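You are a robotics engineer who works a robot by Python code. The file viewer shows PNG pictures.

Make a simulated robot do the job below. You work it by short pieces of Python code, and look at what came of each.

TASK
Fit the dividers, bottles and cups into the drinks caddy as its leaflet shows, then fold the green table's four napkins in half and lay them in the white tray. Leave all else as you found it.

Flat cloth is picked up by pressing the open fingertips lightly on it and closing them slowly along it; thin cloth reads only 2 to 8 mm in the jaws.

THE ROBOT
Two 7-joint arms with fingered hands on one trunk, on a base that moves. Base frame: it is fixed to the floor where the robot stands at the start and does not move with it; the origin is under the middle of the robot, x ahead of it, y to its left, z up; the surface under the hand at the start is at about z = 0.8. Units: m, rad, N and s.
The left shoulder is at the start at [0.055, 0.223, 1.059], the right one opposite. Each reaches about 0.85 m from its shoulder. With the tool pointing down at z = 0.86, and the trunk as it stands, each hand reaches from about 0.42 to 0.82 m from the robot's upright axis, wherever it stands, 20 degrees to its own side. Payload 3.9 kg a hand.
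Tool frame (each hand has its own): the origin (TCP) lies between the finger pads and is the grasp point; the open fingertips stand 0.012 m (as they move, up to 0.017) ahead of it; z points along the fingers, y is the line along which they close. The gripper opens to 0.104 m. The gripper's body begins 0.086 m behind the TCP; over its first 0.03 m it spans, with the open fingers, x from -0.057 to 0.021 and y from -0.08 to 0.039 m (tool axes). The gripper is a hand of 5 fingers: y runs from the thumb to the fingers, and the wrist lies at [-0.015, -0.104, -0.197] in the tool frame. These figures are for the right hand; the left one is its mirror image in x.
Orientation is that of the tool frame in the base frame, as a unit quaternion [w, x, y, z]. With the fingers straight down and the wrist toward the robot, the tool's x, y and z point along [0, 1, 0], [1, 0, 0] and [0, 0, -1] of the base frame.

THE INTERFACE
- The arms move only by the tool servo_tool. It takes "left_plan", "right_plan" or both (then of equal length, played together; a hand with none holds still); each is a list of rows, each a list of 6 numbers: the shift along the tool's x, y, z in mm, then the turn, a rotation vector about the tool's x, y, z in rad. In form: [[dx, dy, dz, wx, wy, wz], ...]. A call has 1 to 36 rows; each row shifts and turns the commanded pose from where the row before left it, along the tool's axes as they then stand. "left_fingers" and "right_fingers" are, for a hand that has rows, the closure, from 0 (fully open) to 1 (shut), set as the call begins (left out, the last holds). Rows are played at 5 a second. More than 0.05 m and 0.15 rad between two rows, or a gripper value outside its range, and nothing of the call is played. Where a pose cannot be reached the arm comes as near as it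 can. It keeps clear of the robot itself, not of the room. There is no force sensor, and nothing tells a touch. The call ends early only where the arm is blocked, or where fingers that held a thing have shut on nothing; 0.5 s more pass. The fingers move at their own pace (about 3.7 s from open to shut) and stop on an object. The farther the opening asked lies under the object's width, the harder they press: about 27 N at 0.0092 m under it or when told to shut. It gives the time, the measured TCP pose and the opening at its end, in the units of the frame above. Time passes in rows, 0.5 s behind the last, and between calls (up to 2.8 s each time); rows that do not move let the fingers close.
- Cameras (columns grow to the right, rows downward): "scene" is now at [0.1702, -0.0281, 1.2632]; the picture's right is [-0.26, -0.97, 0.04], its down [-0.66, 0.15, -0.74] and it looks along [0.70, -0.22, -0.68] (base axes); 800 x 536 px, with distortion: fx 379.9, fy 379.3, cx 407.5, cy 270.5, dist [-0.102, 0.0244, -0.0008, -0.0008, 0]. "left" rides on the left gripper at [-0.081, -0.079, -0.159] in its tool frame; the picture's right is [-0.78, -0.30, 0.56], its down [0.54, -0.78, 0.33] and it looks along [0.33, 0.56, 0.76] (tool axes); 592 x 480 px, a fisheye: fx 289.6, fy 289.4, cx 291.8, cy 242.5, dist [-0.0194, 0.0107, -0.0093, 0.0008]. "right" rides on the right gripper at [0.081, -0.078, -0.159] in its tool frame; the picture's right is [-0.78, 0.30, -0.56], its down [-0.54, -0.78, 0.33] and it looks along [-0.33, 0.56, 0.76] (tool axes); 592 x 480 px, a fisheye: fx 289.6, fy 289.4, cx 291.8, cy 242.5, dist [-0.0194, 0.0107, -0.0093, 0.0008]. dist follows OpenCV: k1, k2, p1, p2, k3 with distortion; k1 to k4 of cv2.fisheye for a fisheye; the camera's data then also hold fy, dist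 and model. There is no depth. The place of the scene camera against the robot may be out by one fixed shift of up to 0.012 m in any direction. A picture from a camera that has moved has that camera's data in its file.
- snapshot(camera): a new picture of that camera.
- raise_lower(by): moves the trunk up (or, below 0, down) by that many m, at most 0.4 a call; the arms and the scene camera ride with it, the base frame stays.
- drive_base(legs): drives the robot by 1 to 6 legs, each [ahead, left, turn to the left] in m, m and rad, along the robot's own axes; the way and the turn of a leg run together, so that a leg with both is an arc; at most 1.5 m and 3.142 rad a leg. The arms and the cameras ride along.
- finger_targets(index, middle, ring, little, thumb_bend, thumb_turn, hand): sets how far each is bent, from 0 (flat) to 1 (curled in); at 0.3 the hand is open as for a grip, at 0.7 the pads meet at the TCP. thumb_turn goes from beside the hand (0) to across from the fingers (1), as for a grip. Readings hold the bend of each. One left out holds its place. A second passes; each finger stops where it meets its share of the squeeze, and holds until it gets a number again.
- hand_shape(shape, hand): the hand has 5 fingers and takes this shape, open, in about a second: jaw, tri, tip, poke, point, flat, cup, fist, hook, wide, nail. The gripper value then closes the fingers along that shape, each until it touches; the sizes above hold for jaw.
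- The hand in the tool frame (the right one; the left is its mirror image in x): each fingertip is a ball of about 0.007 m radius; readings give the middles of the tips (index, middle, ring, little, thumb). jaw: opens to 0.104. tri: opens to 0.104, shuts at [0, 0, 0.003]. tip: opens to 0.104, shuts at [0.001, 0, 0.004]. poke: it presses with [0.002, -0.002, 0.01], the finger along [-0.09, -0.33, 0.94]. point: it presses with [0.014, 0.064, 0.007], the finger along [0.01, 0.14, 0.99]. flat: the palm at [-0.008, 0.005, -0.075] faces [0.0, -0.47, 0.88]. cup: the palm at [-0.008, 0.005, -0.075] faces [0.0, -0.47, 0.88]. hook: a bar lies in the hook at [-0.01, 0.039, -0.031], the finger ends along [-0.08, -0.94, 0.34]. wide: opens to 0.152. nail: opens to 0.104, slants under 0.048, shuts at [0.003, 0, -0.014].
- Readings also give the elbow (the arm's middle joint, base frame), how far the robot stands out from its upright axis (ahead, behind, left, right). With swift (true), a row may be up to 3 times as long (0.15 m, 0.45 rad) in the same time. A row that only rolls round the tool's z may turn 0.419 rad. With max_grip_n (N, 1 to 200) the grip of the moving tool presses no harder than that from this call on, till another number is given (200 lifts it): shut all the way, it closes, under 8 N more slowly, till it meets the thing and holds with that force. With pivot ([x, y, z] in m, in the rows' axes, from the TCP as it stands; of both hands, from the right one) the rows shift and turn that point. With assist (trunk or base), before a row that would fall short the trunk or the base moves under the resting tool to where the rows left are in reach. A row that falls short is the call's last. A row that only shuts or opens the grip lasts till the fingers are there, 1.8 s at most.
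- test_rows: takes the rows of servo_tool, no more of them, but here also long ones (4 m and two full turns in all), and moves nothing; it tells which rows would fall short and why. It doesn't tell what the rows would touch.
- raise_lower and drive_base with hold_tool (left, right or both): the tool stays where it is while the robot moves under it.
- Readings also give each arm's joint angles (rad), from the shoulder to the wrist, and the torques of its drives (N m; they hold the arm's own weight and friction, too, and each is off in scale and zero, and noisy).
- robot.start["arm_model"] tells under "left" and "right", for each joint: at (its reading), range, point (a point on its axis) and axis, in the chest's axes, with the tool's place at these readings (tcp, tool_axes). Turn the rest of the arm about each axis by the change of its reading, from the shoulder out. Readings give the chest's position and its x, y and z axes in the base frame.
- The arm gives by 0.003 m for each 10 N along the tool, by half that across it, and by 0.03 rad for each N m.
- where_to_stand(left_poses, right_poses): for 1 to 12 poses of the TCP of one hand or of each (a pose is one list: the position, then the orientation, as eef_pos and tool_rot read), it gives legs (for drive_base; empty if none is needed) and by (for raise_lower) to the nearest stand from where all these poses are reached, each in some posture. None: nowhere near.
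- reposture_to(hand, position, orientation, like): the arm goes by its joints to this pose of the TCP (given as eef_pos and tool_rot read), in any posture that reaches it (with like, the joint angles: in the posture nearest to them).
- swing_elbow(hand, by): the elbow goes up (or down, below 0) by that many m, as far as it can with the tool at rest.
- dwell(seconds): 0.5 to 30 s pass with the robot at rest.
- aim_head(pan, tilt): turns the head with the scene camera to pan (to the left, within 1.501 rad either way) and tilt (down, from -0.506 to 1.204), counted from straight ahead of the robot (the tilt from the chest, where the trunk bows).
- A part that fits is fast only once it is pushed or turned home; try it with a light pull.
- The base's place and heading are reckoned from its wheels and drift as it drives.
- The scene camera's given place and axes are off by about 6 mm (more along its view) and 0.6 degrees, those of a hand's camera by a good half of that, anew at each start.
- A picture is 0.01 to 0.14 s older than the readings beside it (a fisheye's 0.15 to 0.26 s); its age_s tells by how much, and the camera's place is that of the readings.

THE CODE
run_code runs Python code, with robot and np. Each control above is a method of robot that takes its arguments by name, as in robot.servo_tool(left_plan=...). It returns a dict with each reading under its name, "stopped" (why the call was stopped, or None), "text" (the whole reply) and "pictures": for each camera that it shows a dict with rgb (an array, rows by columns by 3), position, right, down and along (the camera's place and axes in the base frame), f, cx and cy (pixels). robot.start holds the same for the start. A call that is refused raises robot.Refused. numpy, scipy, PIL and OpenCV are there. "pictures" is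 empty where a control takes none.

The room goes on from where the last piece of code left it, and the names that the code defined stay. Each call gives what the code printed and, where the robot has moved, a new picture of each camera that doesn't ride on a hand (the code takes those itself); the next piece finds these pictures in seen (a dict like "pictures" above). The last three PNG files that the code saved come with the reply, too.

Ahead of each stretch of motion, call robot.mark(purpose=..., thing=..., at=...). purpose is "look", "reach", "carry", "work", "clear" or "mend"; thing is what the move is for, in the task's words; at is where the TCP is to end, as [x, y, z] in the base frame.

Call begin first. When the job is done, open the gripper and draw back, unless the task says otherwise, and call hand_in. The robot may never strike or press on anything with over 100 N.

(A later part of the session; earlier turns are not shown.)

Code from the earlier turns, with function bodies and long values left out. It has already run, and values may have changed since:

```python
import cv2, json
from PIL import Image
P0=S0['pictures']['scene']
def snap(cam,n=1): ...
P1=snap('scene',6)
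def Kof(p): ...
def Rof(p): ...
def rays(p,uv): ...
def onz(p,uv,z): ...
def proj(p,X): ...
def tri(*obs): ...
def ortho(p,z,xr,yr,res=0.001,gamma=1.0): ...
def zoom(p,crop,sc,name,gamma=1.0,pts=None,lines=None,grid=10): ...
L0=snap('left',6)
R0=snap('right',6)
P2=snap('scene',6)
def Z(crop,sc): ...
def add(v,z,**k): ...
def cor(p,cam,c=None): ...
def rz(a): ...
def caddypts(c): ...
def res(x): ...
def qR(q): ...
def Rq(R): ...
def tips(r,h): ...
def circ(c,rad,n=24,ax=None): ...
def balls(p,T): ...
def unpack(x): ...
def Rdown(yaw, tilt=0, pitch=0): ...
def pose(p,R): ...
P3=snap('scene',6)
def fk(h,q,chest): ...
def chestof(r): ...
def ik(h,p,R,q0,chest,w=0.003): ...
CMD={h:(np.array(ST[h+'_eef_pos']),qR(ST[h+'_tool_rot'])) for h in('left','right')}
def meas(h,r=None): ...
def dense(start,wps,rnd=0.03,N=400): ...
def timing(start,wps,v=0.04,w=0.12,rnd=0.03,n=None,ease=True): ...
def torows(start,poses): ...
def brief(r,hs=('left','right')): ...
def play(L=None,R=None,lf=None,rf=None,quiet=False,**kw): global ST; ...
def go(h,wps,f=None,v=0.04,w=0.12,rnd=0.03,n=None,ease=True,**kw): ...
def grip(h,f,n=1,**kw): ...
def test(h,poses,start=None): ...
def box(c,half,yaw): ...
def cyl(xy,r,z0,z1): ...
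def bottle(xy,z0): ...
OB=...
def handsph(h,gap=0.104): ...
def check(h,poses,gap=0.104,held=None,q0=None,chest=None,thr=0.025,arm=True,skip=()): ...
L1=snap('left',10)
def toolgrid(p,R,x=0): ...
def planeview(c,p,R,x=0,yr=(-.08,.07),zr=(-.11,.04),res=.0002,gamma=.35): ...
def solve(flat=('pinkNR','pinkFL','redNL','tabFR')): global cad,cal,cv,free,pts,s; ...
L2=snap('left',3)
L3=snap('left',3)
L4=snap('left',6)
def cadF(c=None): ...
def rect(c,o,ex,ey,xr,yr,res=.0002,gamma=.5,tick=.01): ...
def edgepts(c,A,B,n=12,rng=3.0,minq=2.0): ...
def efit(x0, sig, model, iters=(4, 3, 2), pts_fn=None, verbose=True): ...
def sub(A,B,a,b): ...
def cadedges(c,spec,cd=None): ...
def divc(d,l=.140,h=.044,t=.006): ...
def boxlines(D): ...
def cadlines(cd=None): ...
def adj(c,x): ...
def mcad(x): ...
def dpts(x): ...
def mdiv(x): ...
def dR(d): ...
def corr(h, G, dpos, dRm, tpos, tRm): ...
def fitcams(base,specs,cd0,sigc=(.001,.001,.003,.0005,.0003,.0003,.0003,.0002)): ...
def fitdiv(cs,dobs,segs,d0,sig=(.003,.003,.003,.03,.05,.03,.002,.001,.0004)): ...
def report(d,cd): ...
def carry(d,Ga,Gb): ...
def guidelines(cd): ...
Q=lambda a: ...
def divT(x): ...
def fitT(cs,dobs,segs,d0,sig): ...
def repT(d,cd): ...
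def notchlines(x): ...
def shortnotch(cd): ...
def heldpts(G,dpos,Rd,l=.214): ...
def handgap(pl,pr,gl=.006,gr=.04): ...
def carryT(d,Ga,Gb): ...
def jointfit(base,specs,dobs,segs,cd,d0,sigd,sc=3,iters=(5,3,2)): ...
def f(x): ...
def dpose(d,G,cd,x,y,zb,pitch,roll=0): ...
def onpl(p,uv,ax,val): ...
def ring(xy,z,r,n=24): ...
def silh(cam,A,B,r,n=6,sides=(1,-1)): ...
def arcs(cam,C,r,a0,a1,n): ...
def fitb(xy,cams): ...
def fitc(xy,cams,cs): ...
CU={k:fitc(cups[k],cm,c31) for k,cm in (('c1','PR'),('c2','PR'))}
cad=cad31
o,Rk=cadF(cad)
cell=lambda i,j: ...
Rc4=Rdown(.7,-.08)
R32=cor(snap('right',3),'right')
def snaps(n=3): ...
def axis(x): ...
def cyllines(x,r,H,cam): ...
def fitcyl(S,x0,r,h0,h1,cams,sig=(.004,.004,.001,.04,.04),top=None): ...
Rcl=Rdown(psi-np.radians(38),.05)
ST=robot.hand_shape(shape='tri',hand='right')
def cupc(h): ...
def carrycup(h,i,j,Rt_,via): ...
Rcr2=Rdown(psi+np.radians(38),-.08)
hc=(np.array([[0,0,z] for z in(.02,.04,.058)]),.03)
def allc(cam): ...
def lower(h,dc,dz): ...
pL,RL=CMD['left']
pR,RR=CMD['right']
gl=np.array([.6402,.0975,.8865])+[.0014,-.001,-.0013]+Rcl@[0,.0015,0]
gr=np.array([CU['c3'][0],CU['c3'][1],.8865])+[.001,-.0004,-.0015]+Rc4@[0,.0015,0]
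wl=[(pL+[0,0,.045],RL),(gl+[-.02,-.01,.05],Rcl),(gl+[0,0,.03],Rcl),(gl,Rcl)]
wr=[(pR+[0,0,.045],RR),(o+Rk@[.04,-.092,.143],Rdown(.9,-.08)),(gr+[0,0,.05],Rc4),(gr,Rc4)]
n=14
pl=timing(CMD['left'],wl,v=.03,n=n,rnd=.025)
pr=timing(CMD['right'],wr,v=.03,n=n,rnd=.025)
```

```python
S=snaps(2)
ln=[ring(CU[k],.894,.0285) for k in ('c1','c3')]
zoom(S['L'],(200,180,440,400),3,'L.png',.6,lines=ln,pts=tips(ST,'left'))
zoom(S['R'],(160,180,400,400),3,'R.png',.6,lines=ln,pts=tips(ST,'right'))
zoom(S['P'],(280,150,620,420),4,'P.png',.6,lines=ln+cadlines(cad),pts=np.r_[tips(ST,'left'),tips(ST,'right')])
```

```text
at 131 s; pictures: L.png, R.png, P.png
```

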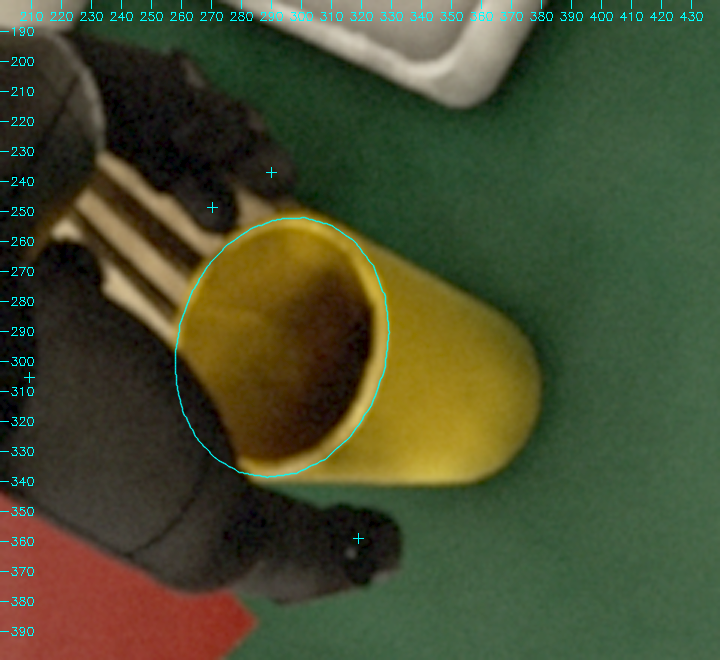

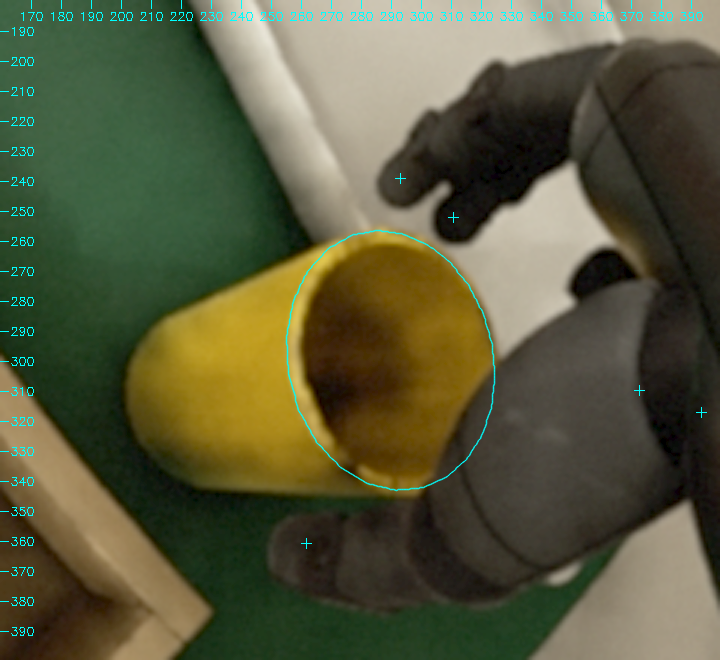

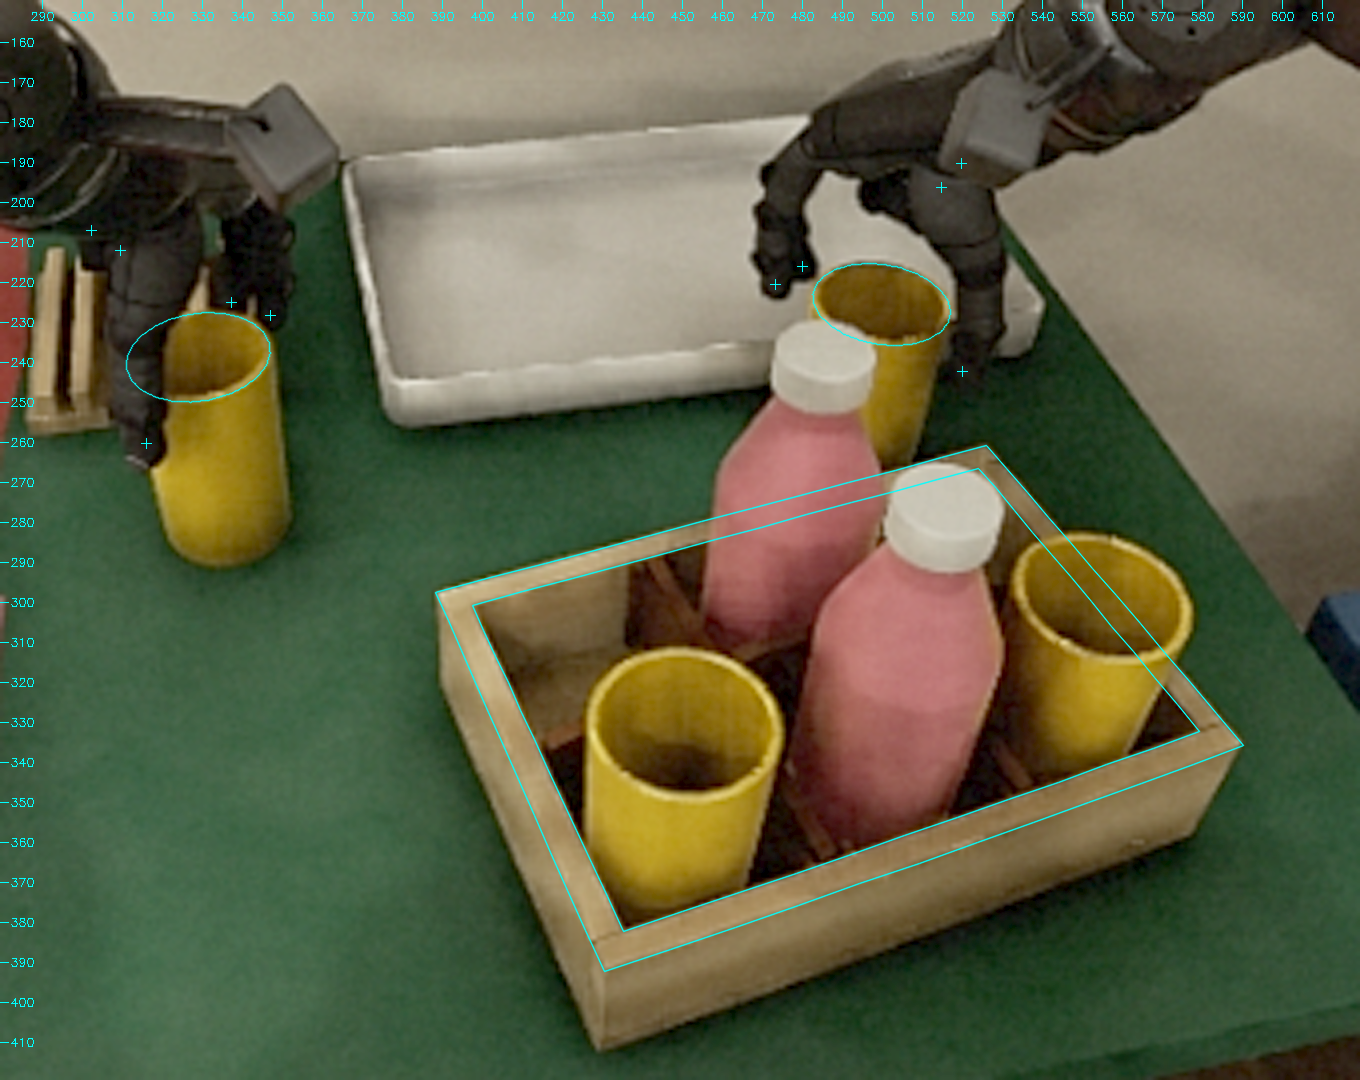

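```python
play(L=[CMD['left']],R=[CMD['right']],lf=1.0,rf=1.0,max_grip_n=9)
print(ST['left_fingertips'],ST['right_fingertips'])
assert .04<ST['left_finger_gap']<.06 and .04<ST['right_finger_gap']<.06
wl,GL=carrycup('left',1,1,Rcl,(.06,.115)); wr,GR=carrycup('right',1,-1,Rcr2,(.075,-.085))
for w_,d_ in((wl,[.0008,.0002,0]),(wr,[0,-.002,0])): w_[-1]=(w_[-1][0]+d_,w_[-1][1])
n=11
pl=timing(CMD['left'],wl,v=.028,n=n);pr=timing(CMD['right'],wr,v=.028,n=n)
check('left',pl,gap=.055,held=hc,skip=('c1','table'));check('right',pr,gap=.055,held=hc,skip=('c3','table'))
g=min(handgap(a,b,.055,.055)[0] for a,b in zip(pl,pr)); print(g); assert g>.025
robot.mark(purpose='carry',thing='cups',at=[float(x) for x in pl[-1][0]])
play(L=pl,R=pr)
```

```text
left pos [0.6414 0.0976 0.8867] err mm [-1.6  1.6  1.5] rot err [ 0.001  0.002 -0.006] gap 0.0497 elbow [0.339, 0.354, 1.156] 
   q [2.082, 0.466, -2.042, 1.461, 1.461, -0.806, 0.73] tq [19.15, -0.22, 5.17, -1.93, -0.64, 0.55, -0.09]
right pos [ 0.6632 -0.1802  0.8871] err mm [-0.6  1.4  2.1] rot err [-0.004  0.002  0.001] gap 0.0491 elbow [0.321, -0.389, 1.154] 
   q [-1.037, 2.559, 0.988, 1.297, 2.004, -0.674, -0.169] tq [19.03, 1.4, 6.71, -2.64, -0.04, 0.84, 0.06]
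[[-0.0085, 0.0311, 0.0037], [0.009, 0.0314, 0.004], [0.0255, -0.0071, -0.0611], [0.0363, -0.007, -0.0669], [-0.0002, -0.036, 0.0022]] [[0.0097, 0.0298, 0.0039], [-0.0085, 0.0295, 0.0033], [-0.0243, -0.0065, -0.0601], [-0.0358, -0.0073, -0.0672], [-0.0003, -0.0365, 0.0031]]
left 11 rows; close: {('caddy', 'held'): (0.0183, 10), ('c2', 'held'): (0.02, 10), ('b1', 'held'): (0.0115, 10), ('arch', 'held'): (0.0161, 10)} ik err 0.0000 q [ 2.31  0.2  -1.93  1.7   1.48 -1.04  1.2 ] elbow [0.3318 0.2704 1.2315]
right 11 rows; close: {('caddy', 'held'): (0.0167, 6), ('b1', 'held'): (0.0172, 10), ('arch', 'held'): (0.0163, 10), ('c4', 'held'): (0.0202, 10)} ik err 0.0000 q [-0.88  2.28  1.13  1.65  2.03 -0.89 -0.33] elbow [ 0.2557 -0.4591  1.1688]
0.0467
left pos [ 0.5143 -0.051   0.967 ] err mm [-2.2  1.9  1.8] rot err [ 0.001  0.002 -0.006] gap 0.0493 elbow [0.327, 0.274, 1.234] 
   q [2.321, 0.213, -1.929, 1.717, 1.491, -1.035, 1.197] tq [16.14, 2.5, 4.4, -3.08, -0.93, 0.27, -0.11]
right pos [ 0.5584 -0.1903  0.9671] err mm [-0.5  2.3  2.1] rot err [-0.004  0.001 -0.004] gap 0.0486 elbow [0.253, -0.455, 1.18] 
   q [-0.824, 2.304, 1.072, 1.651, 2.066, -0.867, -0.333] tq [14.65, 4.09, 7.62, -2.84, 0.14, 0.7, 0.04]
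at 136 s; pictures: scene
```

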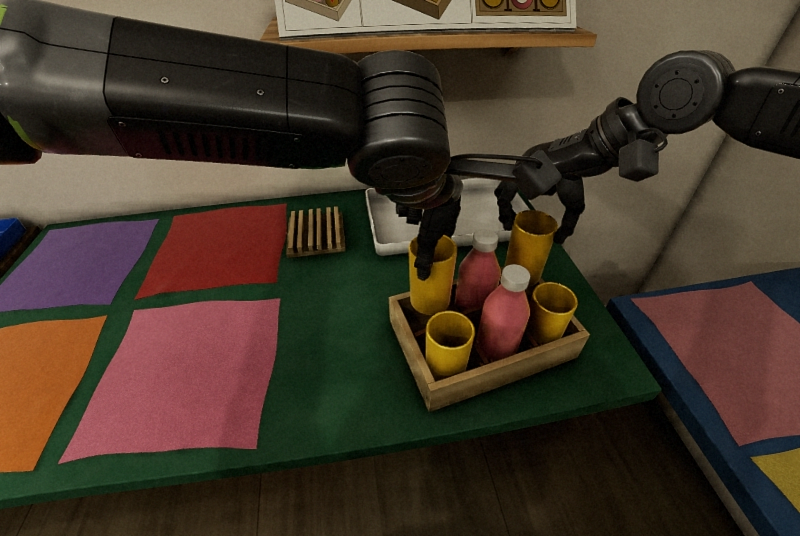

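```python
S=snaps(); XC={}
for h,k,G0 in(('left','L',GL),('right','R',GR)):
    G=meas(h); c=cupc(h); x0=np.r_[c[:2],.8025+G[0][2]-G0[0][2],0,0]
    print(np.round((c-o)@Rk*1000,1))
    XC[h]=fitcyl(S,x0,.0285,.005,.05,[(k,(1,-1)),('P',(1,-1))],top=(c,.08),sig=(.004,.004,.001,.02,.02))
for k,cr,sc in(('L',(230,200,480,420),4),('R',(110,200,360,420),4),('P',(380,190,620,400),5)):
    zoom(S[k],cr,sc,k+'.png',.6,lines=allc(S[k]))
```

```text
[ 37.   74.5 161.2]
n 34 rms 1.3
bottom(caddy mm) [37.4 72.6 80.2] tilt [-0.01  -0.013] sd [0.0004 0.0003 0.001  0.011  0.0081]
[ 37.7 -75.2 161.3]
n 30 rms 0.95
bottom(caddy mm) [ 39.4 -77.4  79.9] tilt [-0.029  0.011] sd [0.0005 0.0002 0.001  0.0116 0.0068]
at 136 s; pictures: L.png, R.png, P.png
```

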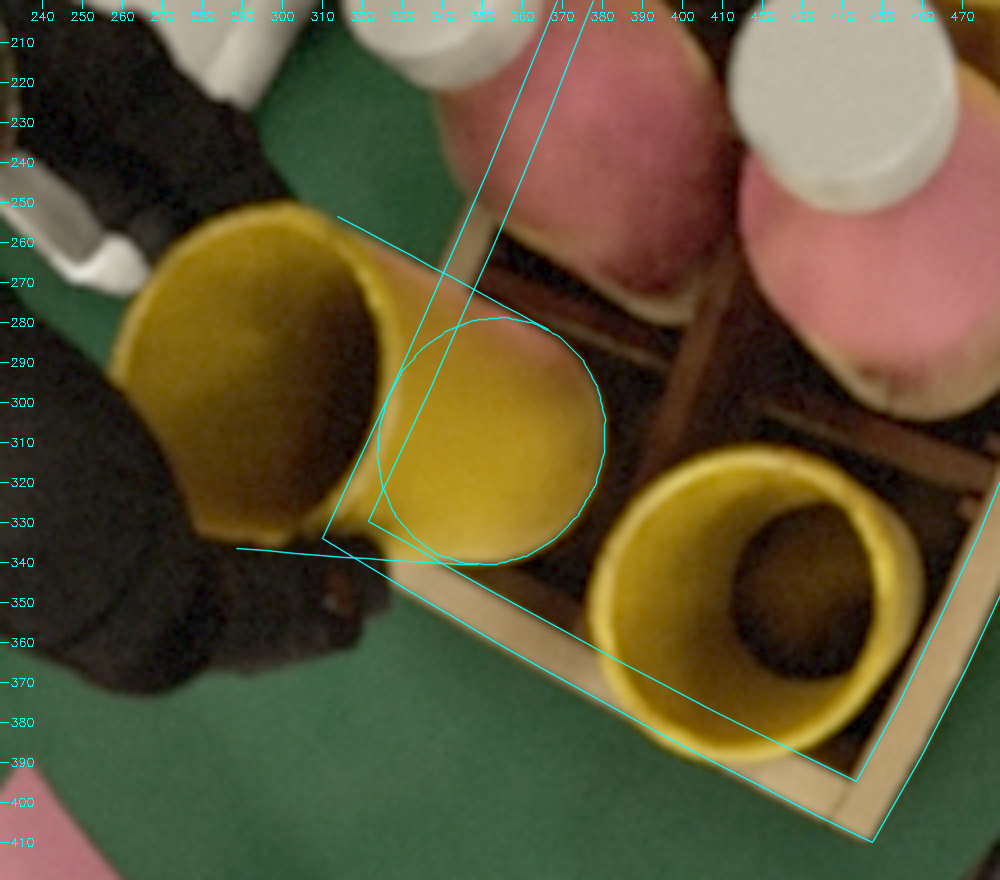

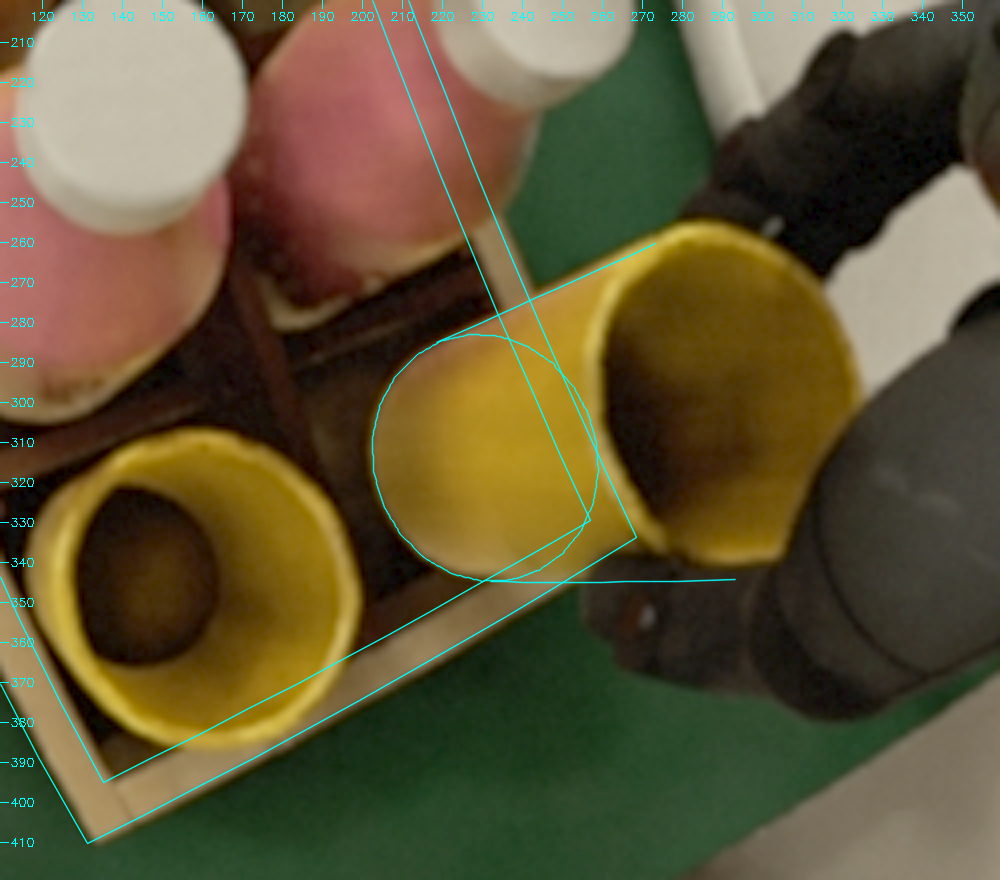

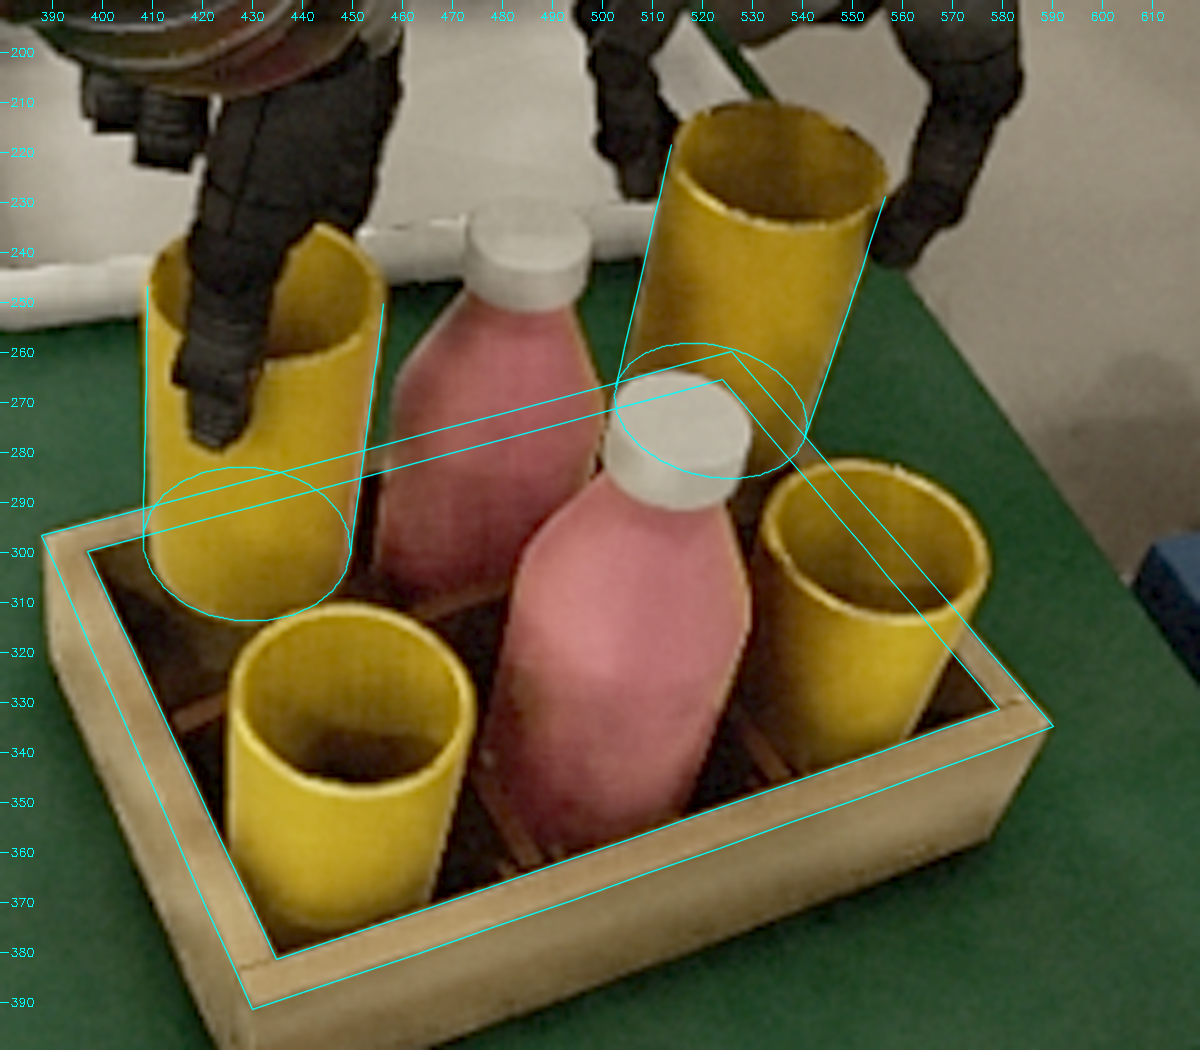

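```python
pl=lower('left',(0,.0012),.0698);pr=lower('right',(-.0014,.0028),.0695)
robot.mark(purpose='carry',thing='cups',at=[float(x) for x in pl[-1][0]])
play(L=pl,R=pr); print(ST['left_fingertips'],ST['right_fingertips'])
ez=[meas(h)[0][2]-CMD[h][0][2] for h in('left','right')]
if max(ez)<.005:
    robot.mark(purpose='clear',thing='cups',at=[float(x) for x in pl[-1][0]])
    play(L=[CMD['left']],R=[CMD['right']],lf=.39,rf=.39,max_grip_n=9)
```

```text
left pos [ 0.5134 -0.0507  0.8988] err mm [-2.7  1.   3.4] rot err [-0.001  0.001 -0.006] gap 0.0493 elbow [0.345, 0.267, 1.206] 
   q [2.229, 0.19, -2.014, 1.773, 1.314, -0.963, 1.347] tq [15.32, 1.83, 3.29, -2.62, -0.51, -0.09, -0.24]
right pos [ 0.5559 -0.1887  0.899 ] err mm [-0.8  1.7  3.5] rot err [-0.002  0.001 -0.002] gap 0.0488 elbow [0.261, -0.458, 1.158] 
   q [-0.915, 2.293, 1.002, 1.714, 1.977, -0.712, -0.309] tq [13.67, 3.75, 6.53, -2.17, 0.11, 0.57, 0.02]
[[-0.0085, 0.0311, 0.0037], [0.0087, 0.0301, 0.0044], [0.0255, -0.0036, -0.0659], [0.0365, -0.0059, -0.0705], [-0.0002, -0.036, 0.0022]] [[0.0078, 0.0302, 0.0036], [-0.0089, 0.03, 0.0033], [-0.0253, -0.0047, -0.066], [-0.0365, -0.0046, -0.0712], [-0.0003, -0.0365, 0.0031]]
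left pos [ 0.5136 -0.0503  0.8975] err mm [-2.5  1.4  2.1] rot err [ 0.001  0.002 -0.006] gap 0.0647 elbow [0.345, 0.267, 1.205] 
   q [2.227, 0.19, -2.016, 1.775, 1.314, -0.963, 1.349] tq [16.63, 1.78, 4.38, -2.87, -0.78, 0.05, -0.16]
right pos [ 0.556  -0.1888  0.8982] err mm [-0.7  1.6  2.7] rot err [-0.001  0.003 -0.002] gap 0.0638 elbow [0.262, -0.458, 1.158] 
   q [-0.915, 2.292, 1.0, 1.714, 1.977, -0.712, -0.309] tq [14.99, 3.19, 7.16, -1.92, 0.0, 0.74, 0.06]
at 140 s; pictures: scene
```

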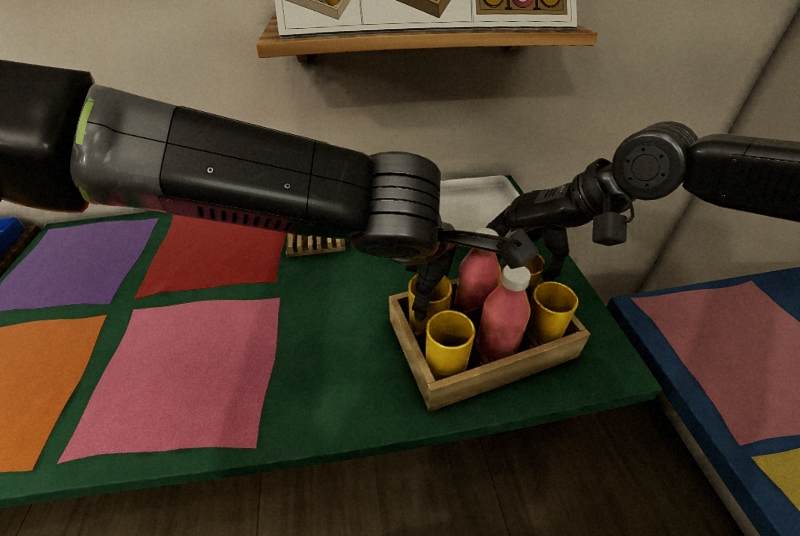

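```python
print({k:ST[k] for k in ('stands out','robot x, y, heading','chest position','chest axes','trunk travel left (down, up)','head pan, tilt')})
Pn=S['P']
def orthoimg(p,z,xr,yr,res,name,gamma=.7,lines=None,step=.05):
    im=ortho(p,z,xr,yr,res,gamma).copy()
    f=lambda q:(int(round((yr[1]-q[1])/res)),int(round((xr[1]-q[0])/res)))
    for x in np.arange(np.ceil(xr[0]/step)*step,xr[1],step):
        u=f((x,yr[1])); cv2.line(im,u,(8,u[1]),(0,255,255),1); cv2.putText(im,'%.2f'%x,(10,u[1]+4),0,.4,(0,255,255),1)
    for y in np.arange(np.ceil(yr[0]/step)*step,yr[1],step):
        u=f((xr[1],y)); cv2.line(im,u,(u[0],8),(0,255,255),1); cv2.putText(im,'%.2f'%y,(u[0]-14,20),0,.4,(0,255,255),1)
    for L in lines or []: cv2.polylines(im,[np.array([f(q) for q in L])],False,(0,255,255),1,cv2.LINE_AA)
    Image.fromarray(im).save(name)
orthoimg(Pn,.804,(.2,1.0),(-.4,.85),.0008,'o1.png')
orthoimg(R32,.825,(.65,1.0),(-.35,.15),.0005,'o2.png')
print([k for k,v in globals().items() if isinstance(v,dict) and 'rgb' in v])
```

```text
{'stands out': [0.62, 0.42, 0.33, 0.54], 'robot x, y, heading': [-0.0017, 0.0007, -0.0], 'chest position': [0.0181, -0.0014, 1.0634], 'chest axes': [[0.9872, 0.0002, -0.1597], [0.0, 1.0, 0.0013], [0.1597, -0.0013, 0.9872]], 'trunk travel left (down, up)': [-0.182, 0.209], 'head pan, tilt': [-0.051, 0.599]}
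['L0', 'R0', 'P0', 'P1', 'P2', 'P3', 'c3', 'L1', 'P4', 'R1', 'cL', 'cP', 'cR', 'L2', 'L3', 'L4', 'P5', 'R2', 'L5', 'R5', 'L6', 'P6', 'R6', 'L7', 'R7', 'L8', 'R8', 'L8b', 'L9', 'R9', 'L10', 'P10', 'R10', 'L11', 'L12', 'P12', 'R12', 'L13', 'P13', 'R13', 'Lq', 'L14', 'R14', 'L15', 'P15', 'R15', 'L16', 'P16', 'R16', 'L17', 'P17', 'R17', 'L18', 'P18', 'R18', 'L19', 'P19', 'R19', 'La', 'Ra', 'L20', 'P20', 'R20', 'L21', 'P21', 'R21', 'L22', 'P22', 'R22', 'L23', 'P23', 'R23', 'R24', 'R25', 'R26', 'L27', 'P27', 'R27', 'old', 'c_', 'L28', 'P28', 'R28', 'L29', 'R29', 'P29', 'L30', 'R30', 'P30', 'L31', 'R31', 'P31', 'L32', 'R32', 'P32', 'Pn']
at 140 s; pictures: o1.png, o2.png
```

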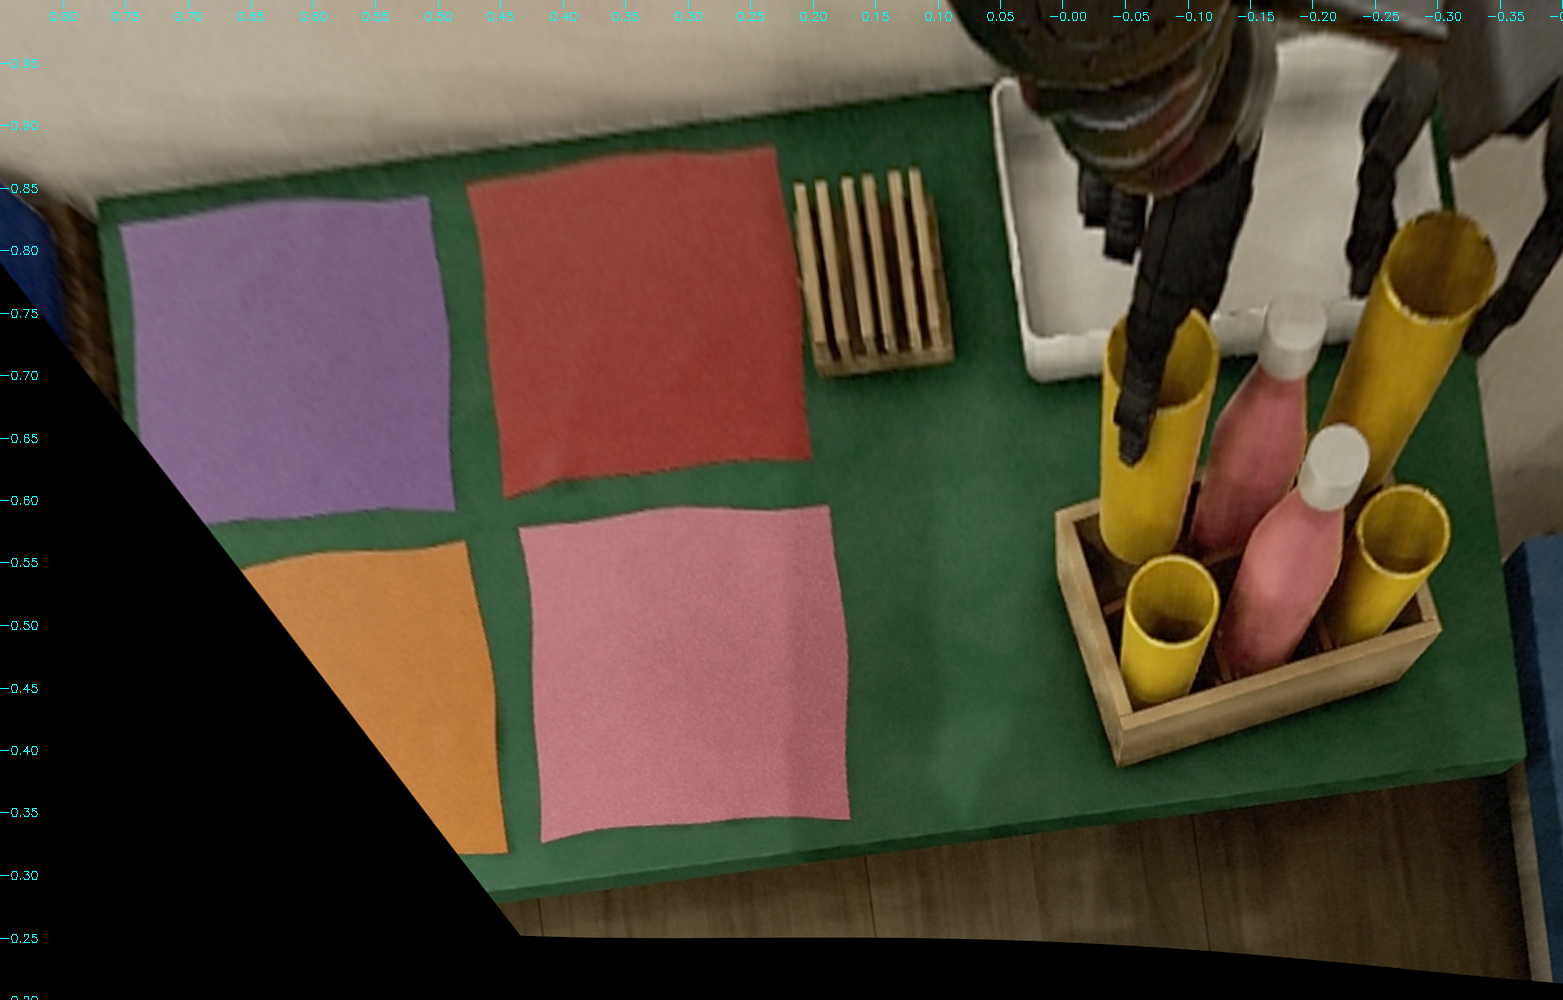

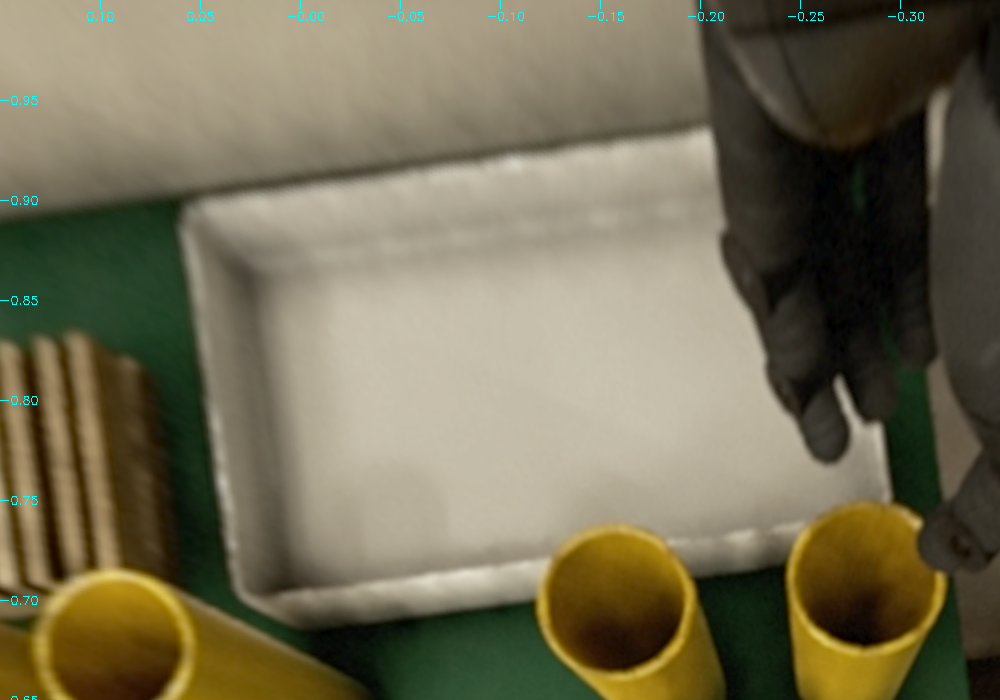

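```python
ims=[cv2.resize((255*(p['rgb']/255.)**.7).astype(np.uint8),(800,536)) for p in (P0,P1,P2,P3)]
Image.fromarray(np.vstack([np.hstack(ims[:2]),np.hstack(ims[2:])])).save('a.png')
ims=[(255*(p['rgb']/255.)**.6).astype(np.uint8) for p in (L0,R0,L1,L2,L3,L4)]
Image.fromarray(np.vstack([np.hstack(ims[:3]),np.hstack(ims[3:])])).save('b.png')
for p in (P0,P1,P2,P3): print(p['along'])
```

```text
[ 0.7038 -0.2165 -0.6765]
[ 0.9763 -0.1503 -0.1557]
[ 0.6318  0.354  -0.6896]
[ 0.2602  0.0007 -0.9655]
at 140 s; pictures: a.png, b.png
```

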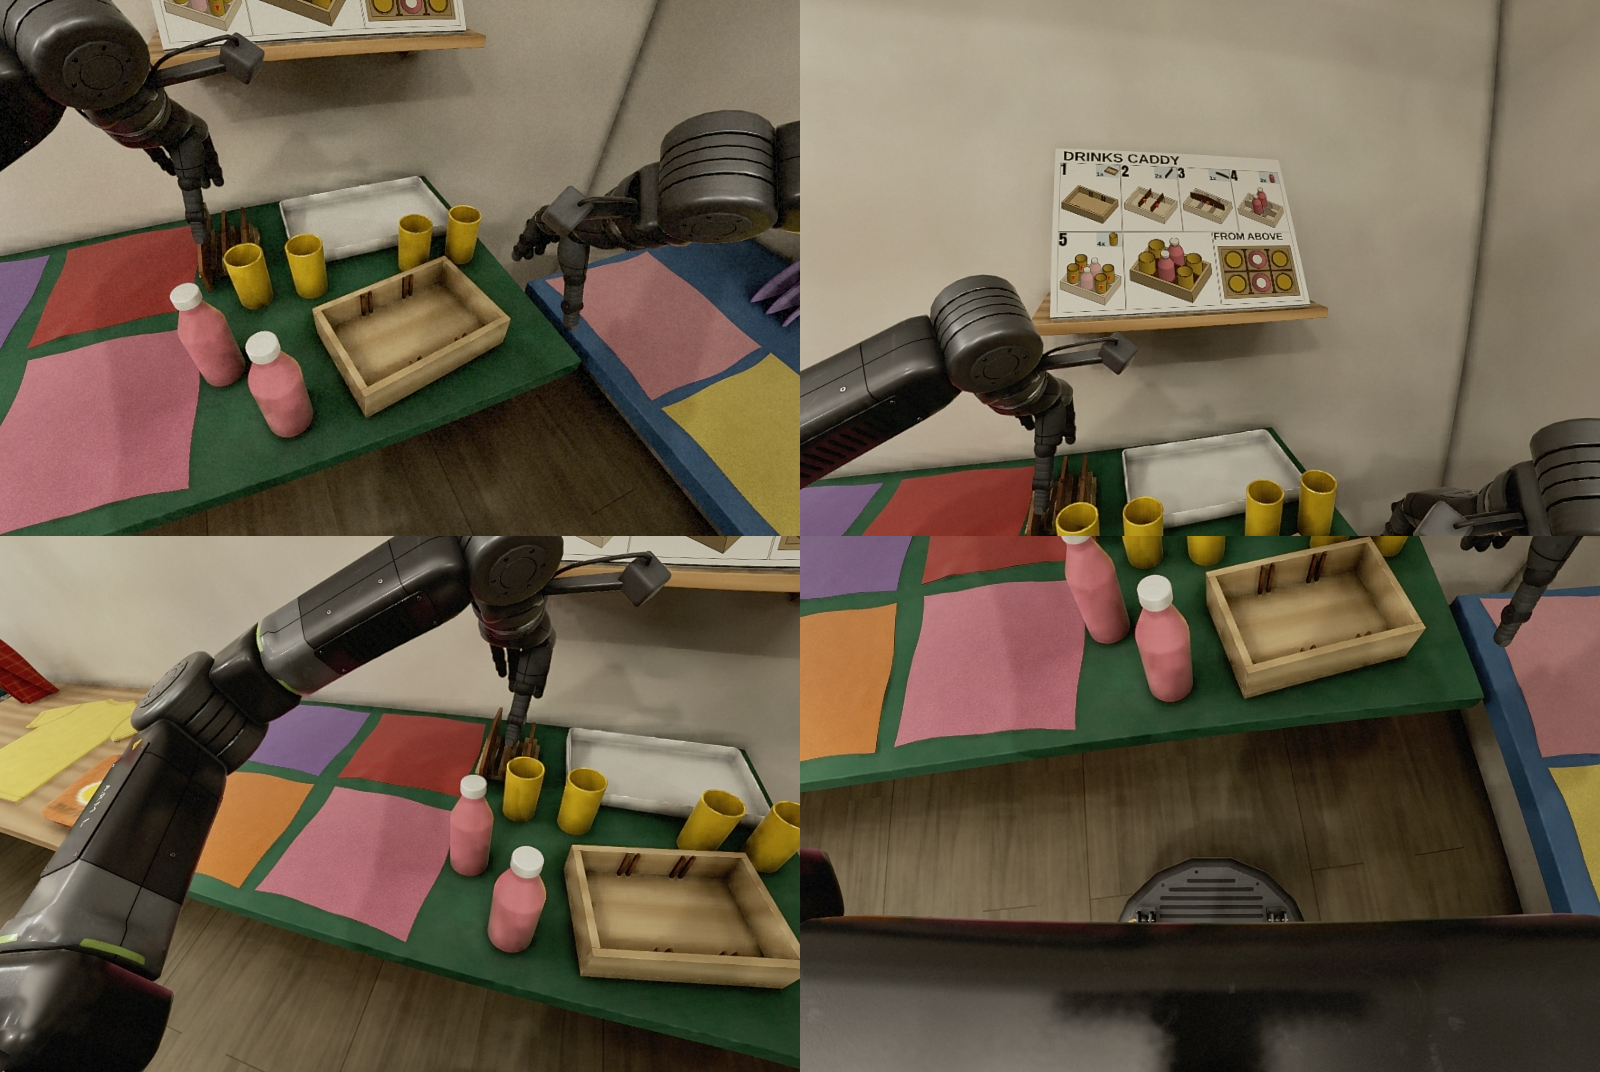

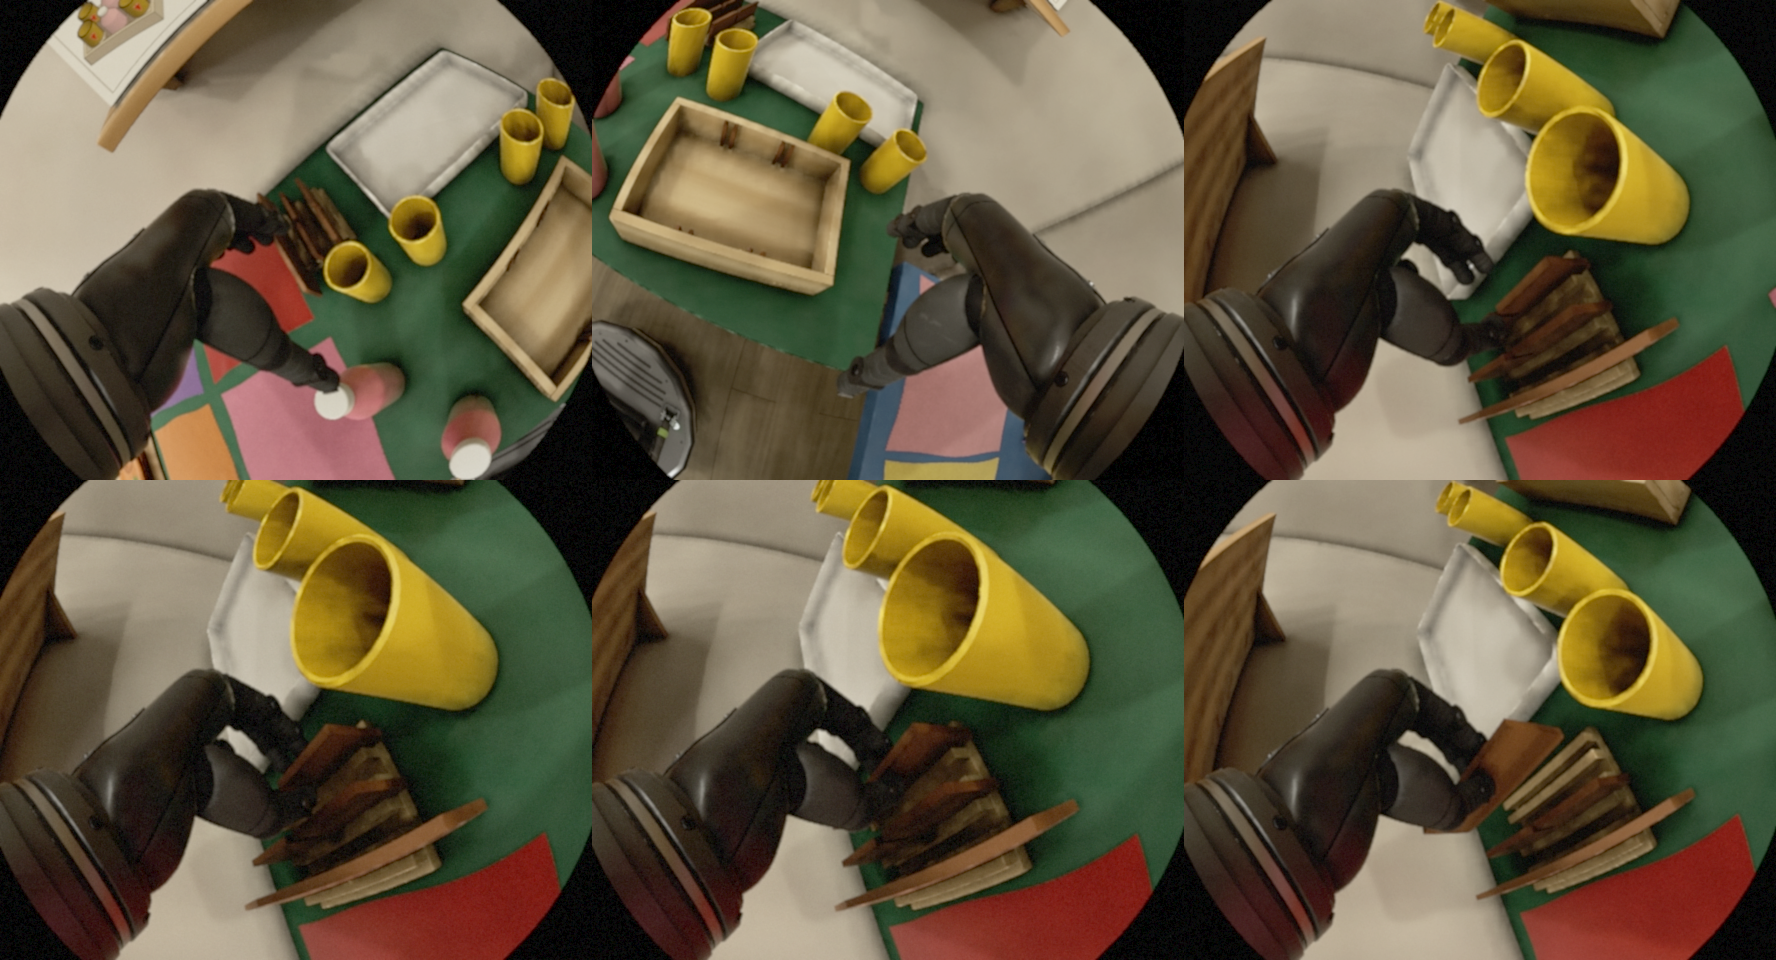

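```python
robot.mark(purpose='look',thing='floor on the way to the napkins',at=[float(x) for x in CMD['left'][0]])
ST=robot.aim_head(pan=1.25,tilt=.7)
Pl=cor(snap('scene',2),'scene')
def fl(x0,x1,y0,y1,z=0): return [[x0,y0,z],[x1,y0,z],[x1,y1,z],[x0,y1,z],[x0,y0,z]]
zoom(Pl,(0,0,800,536),2,'P.png',.6,lines=[fl(-.2,.35,.35,.92)],grid=0)
orthoimg(Pl,.804,(-.2,1.0),(.2,1.5),.001,'o1.png',step=.1)
```

```text
at 141 s; pictures: scene, P.png, o1.png
```

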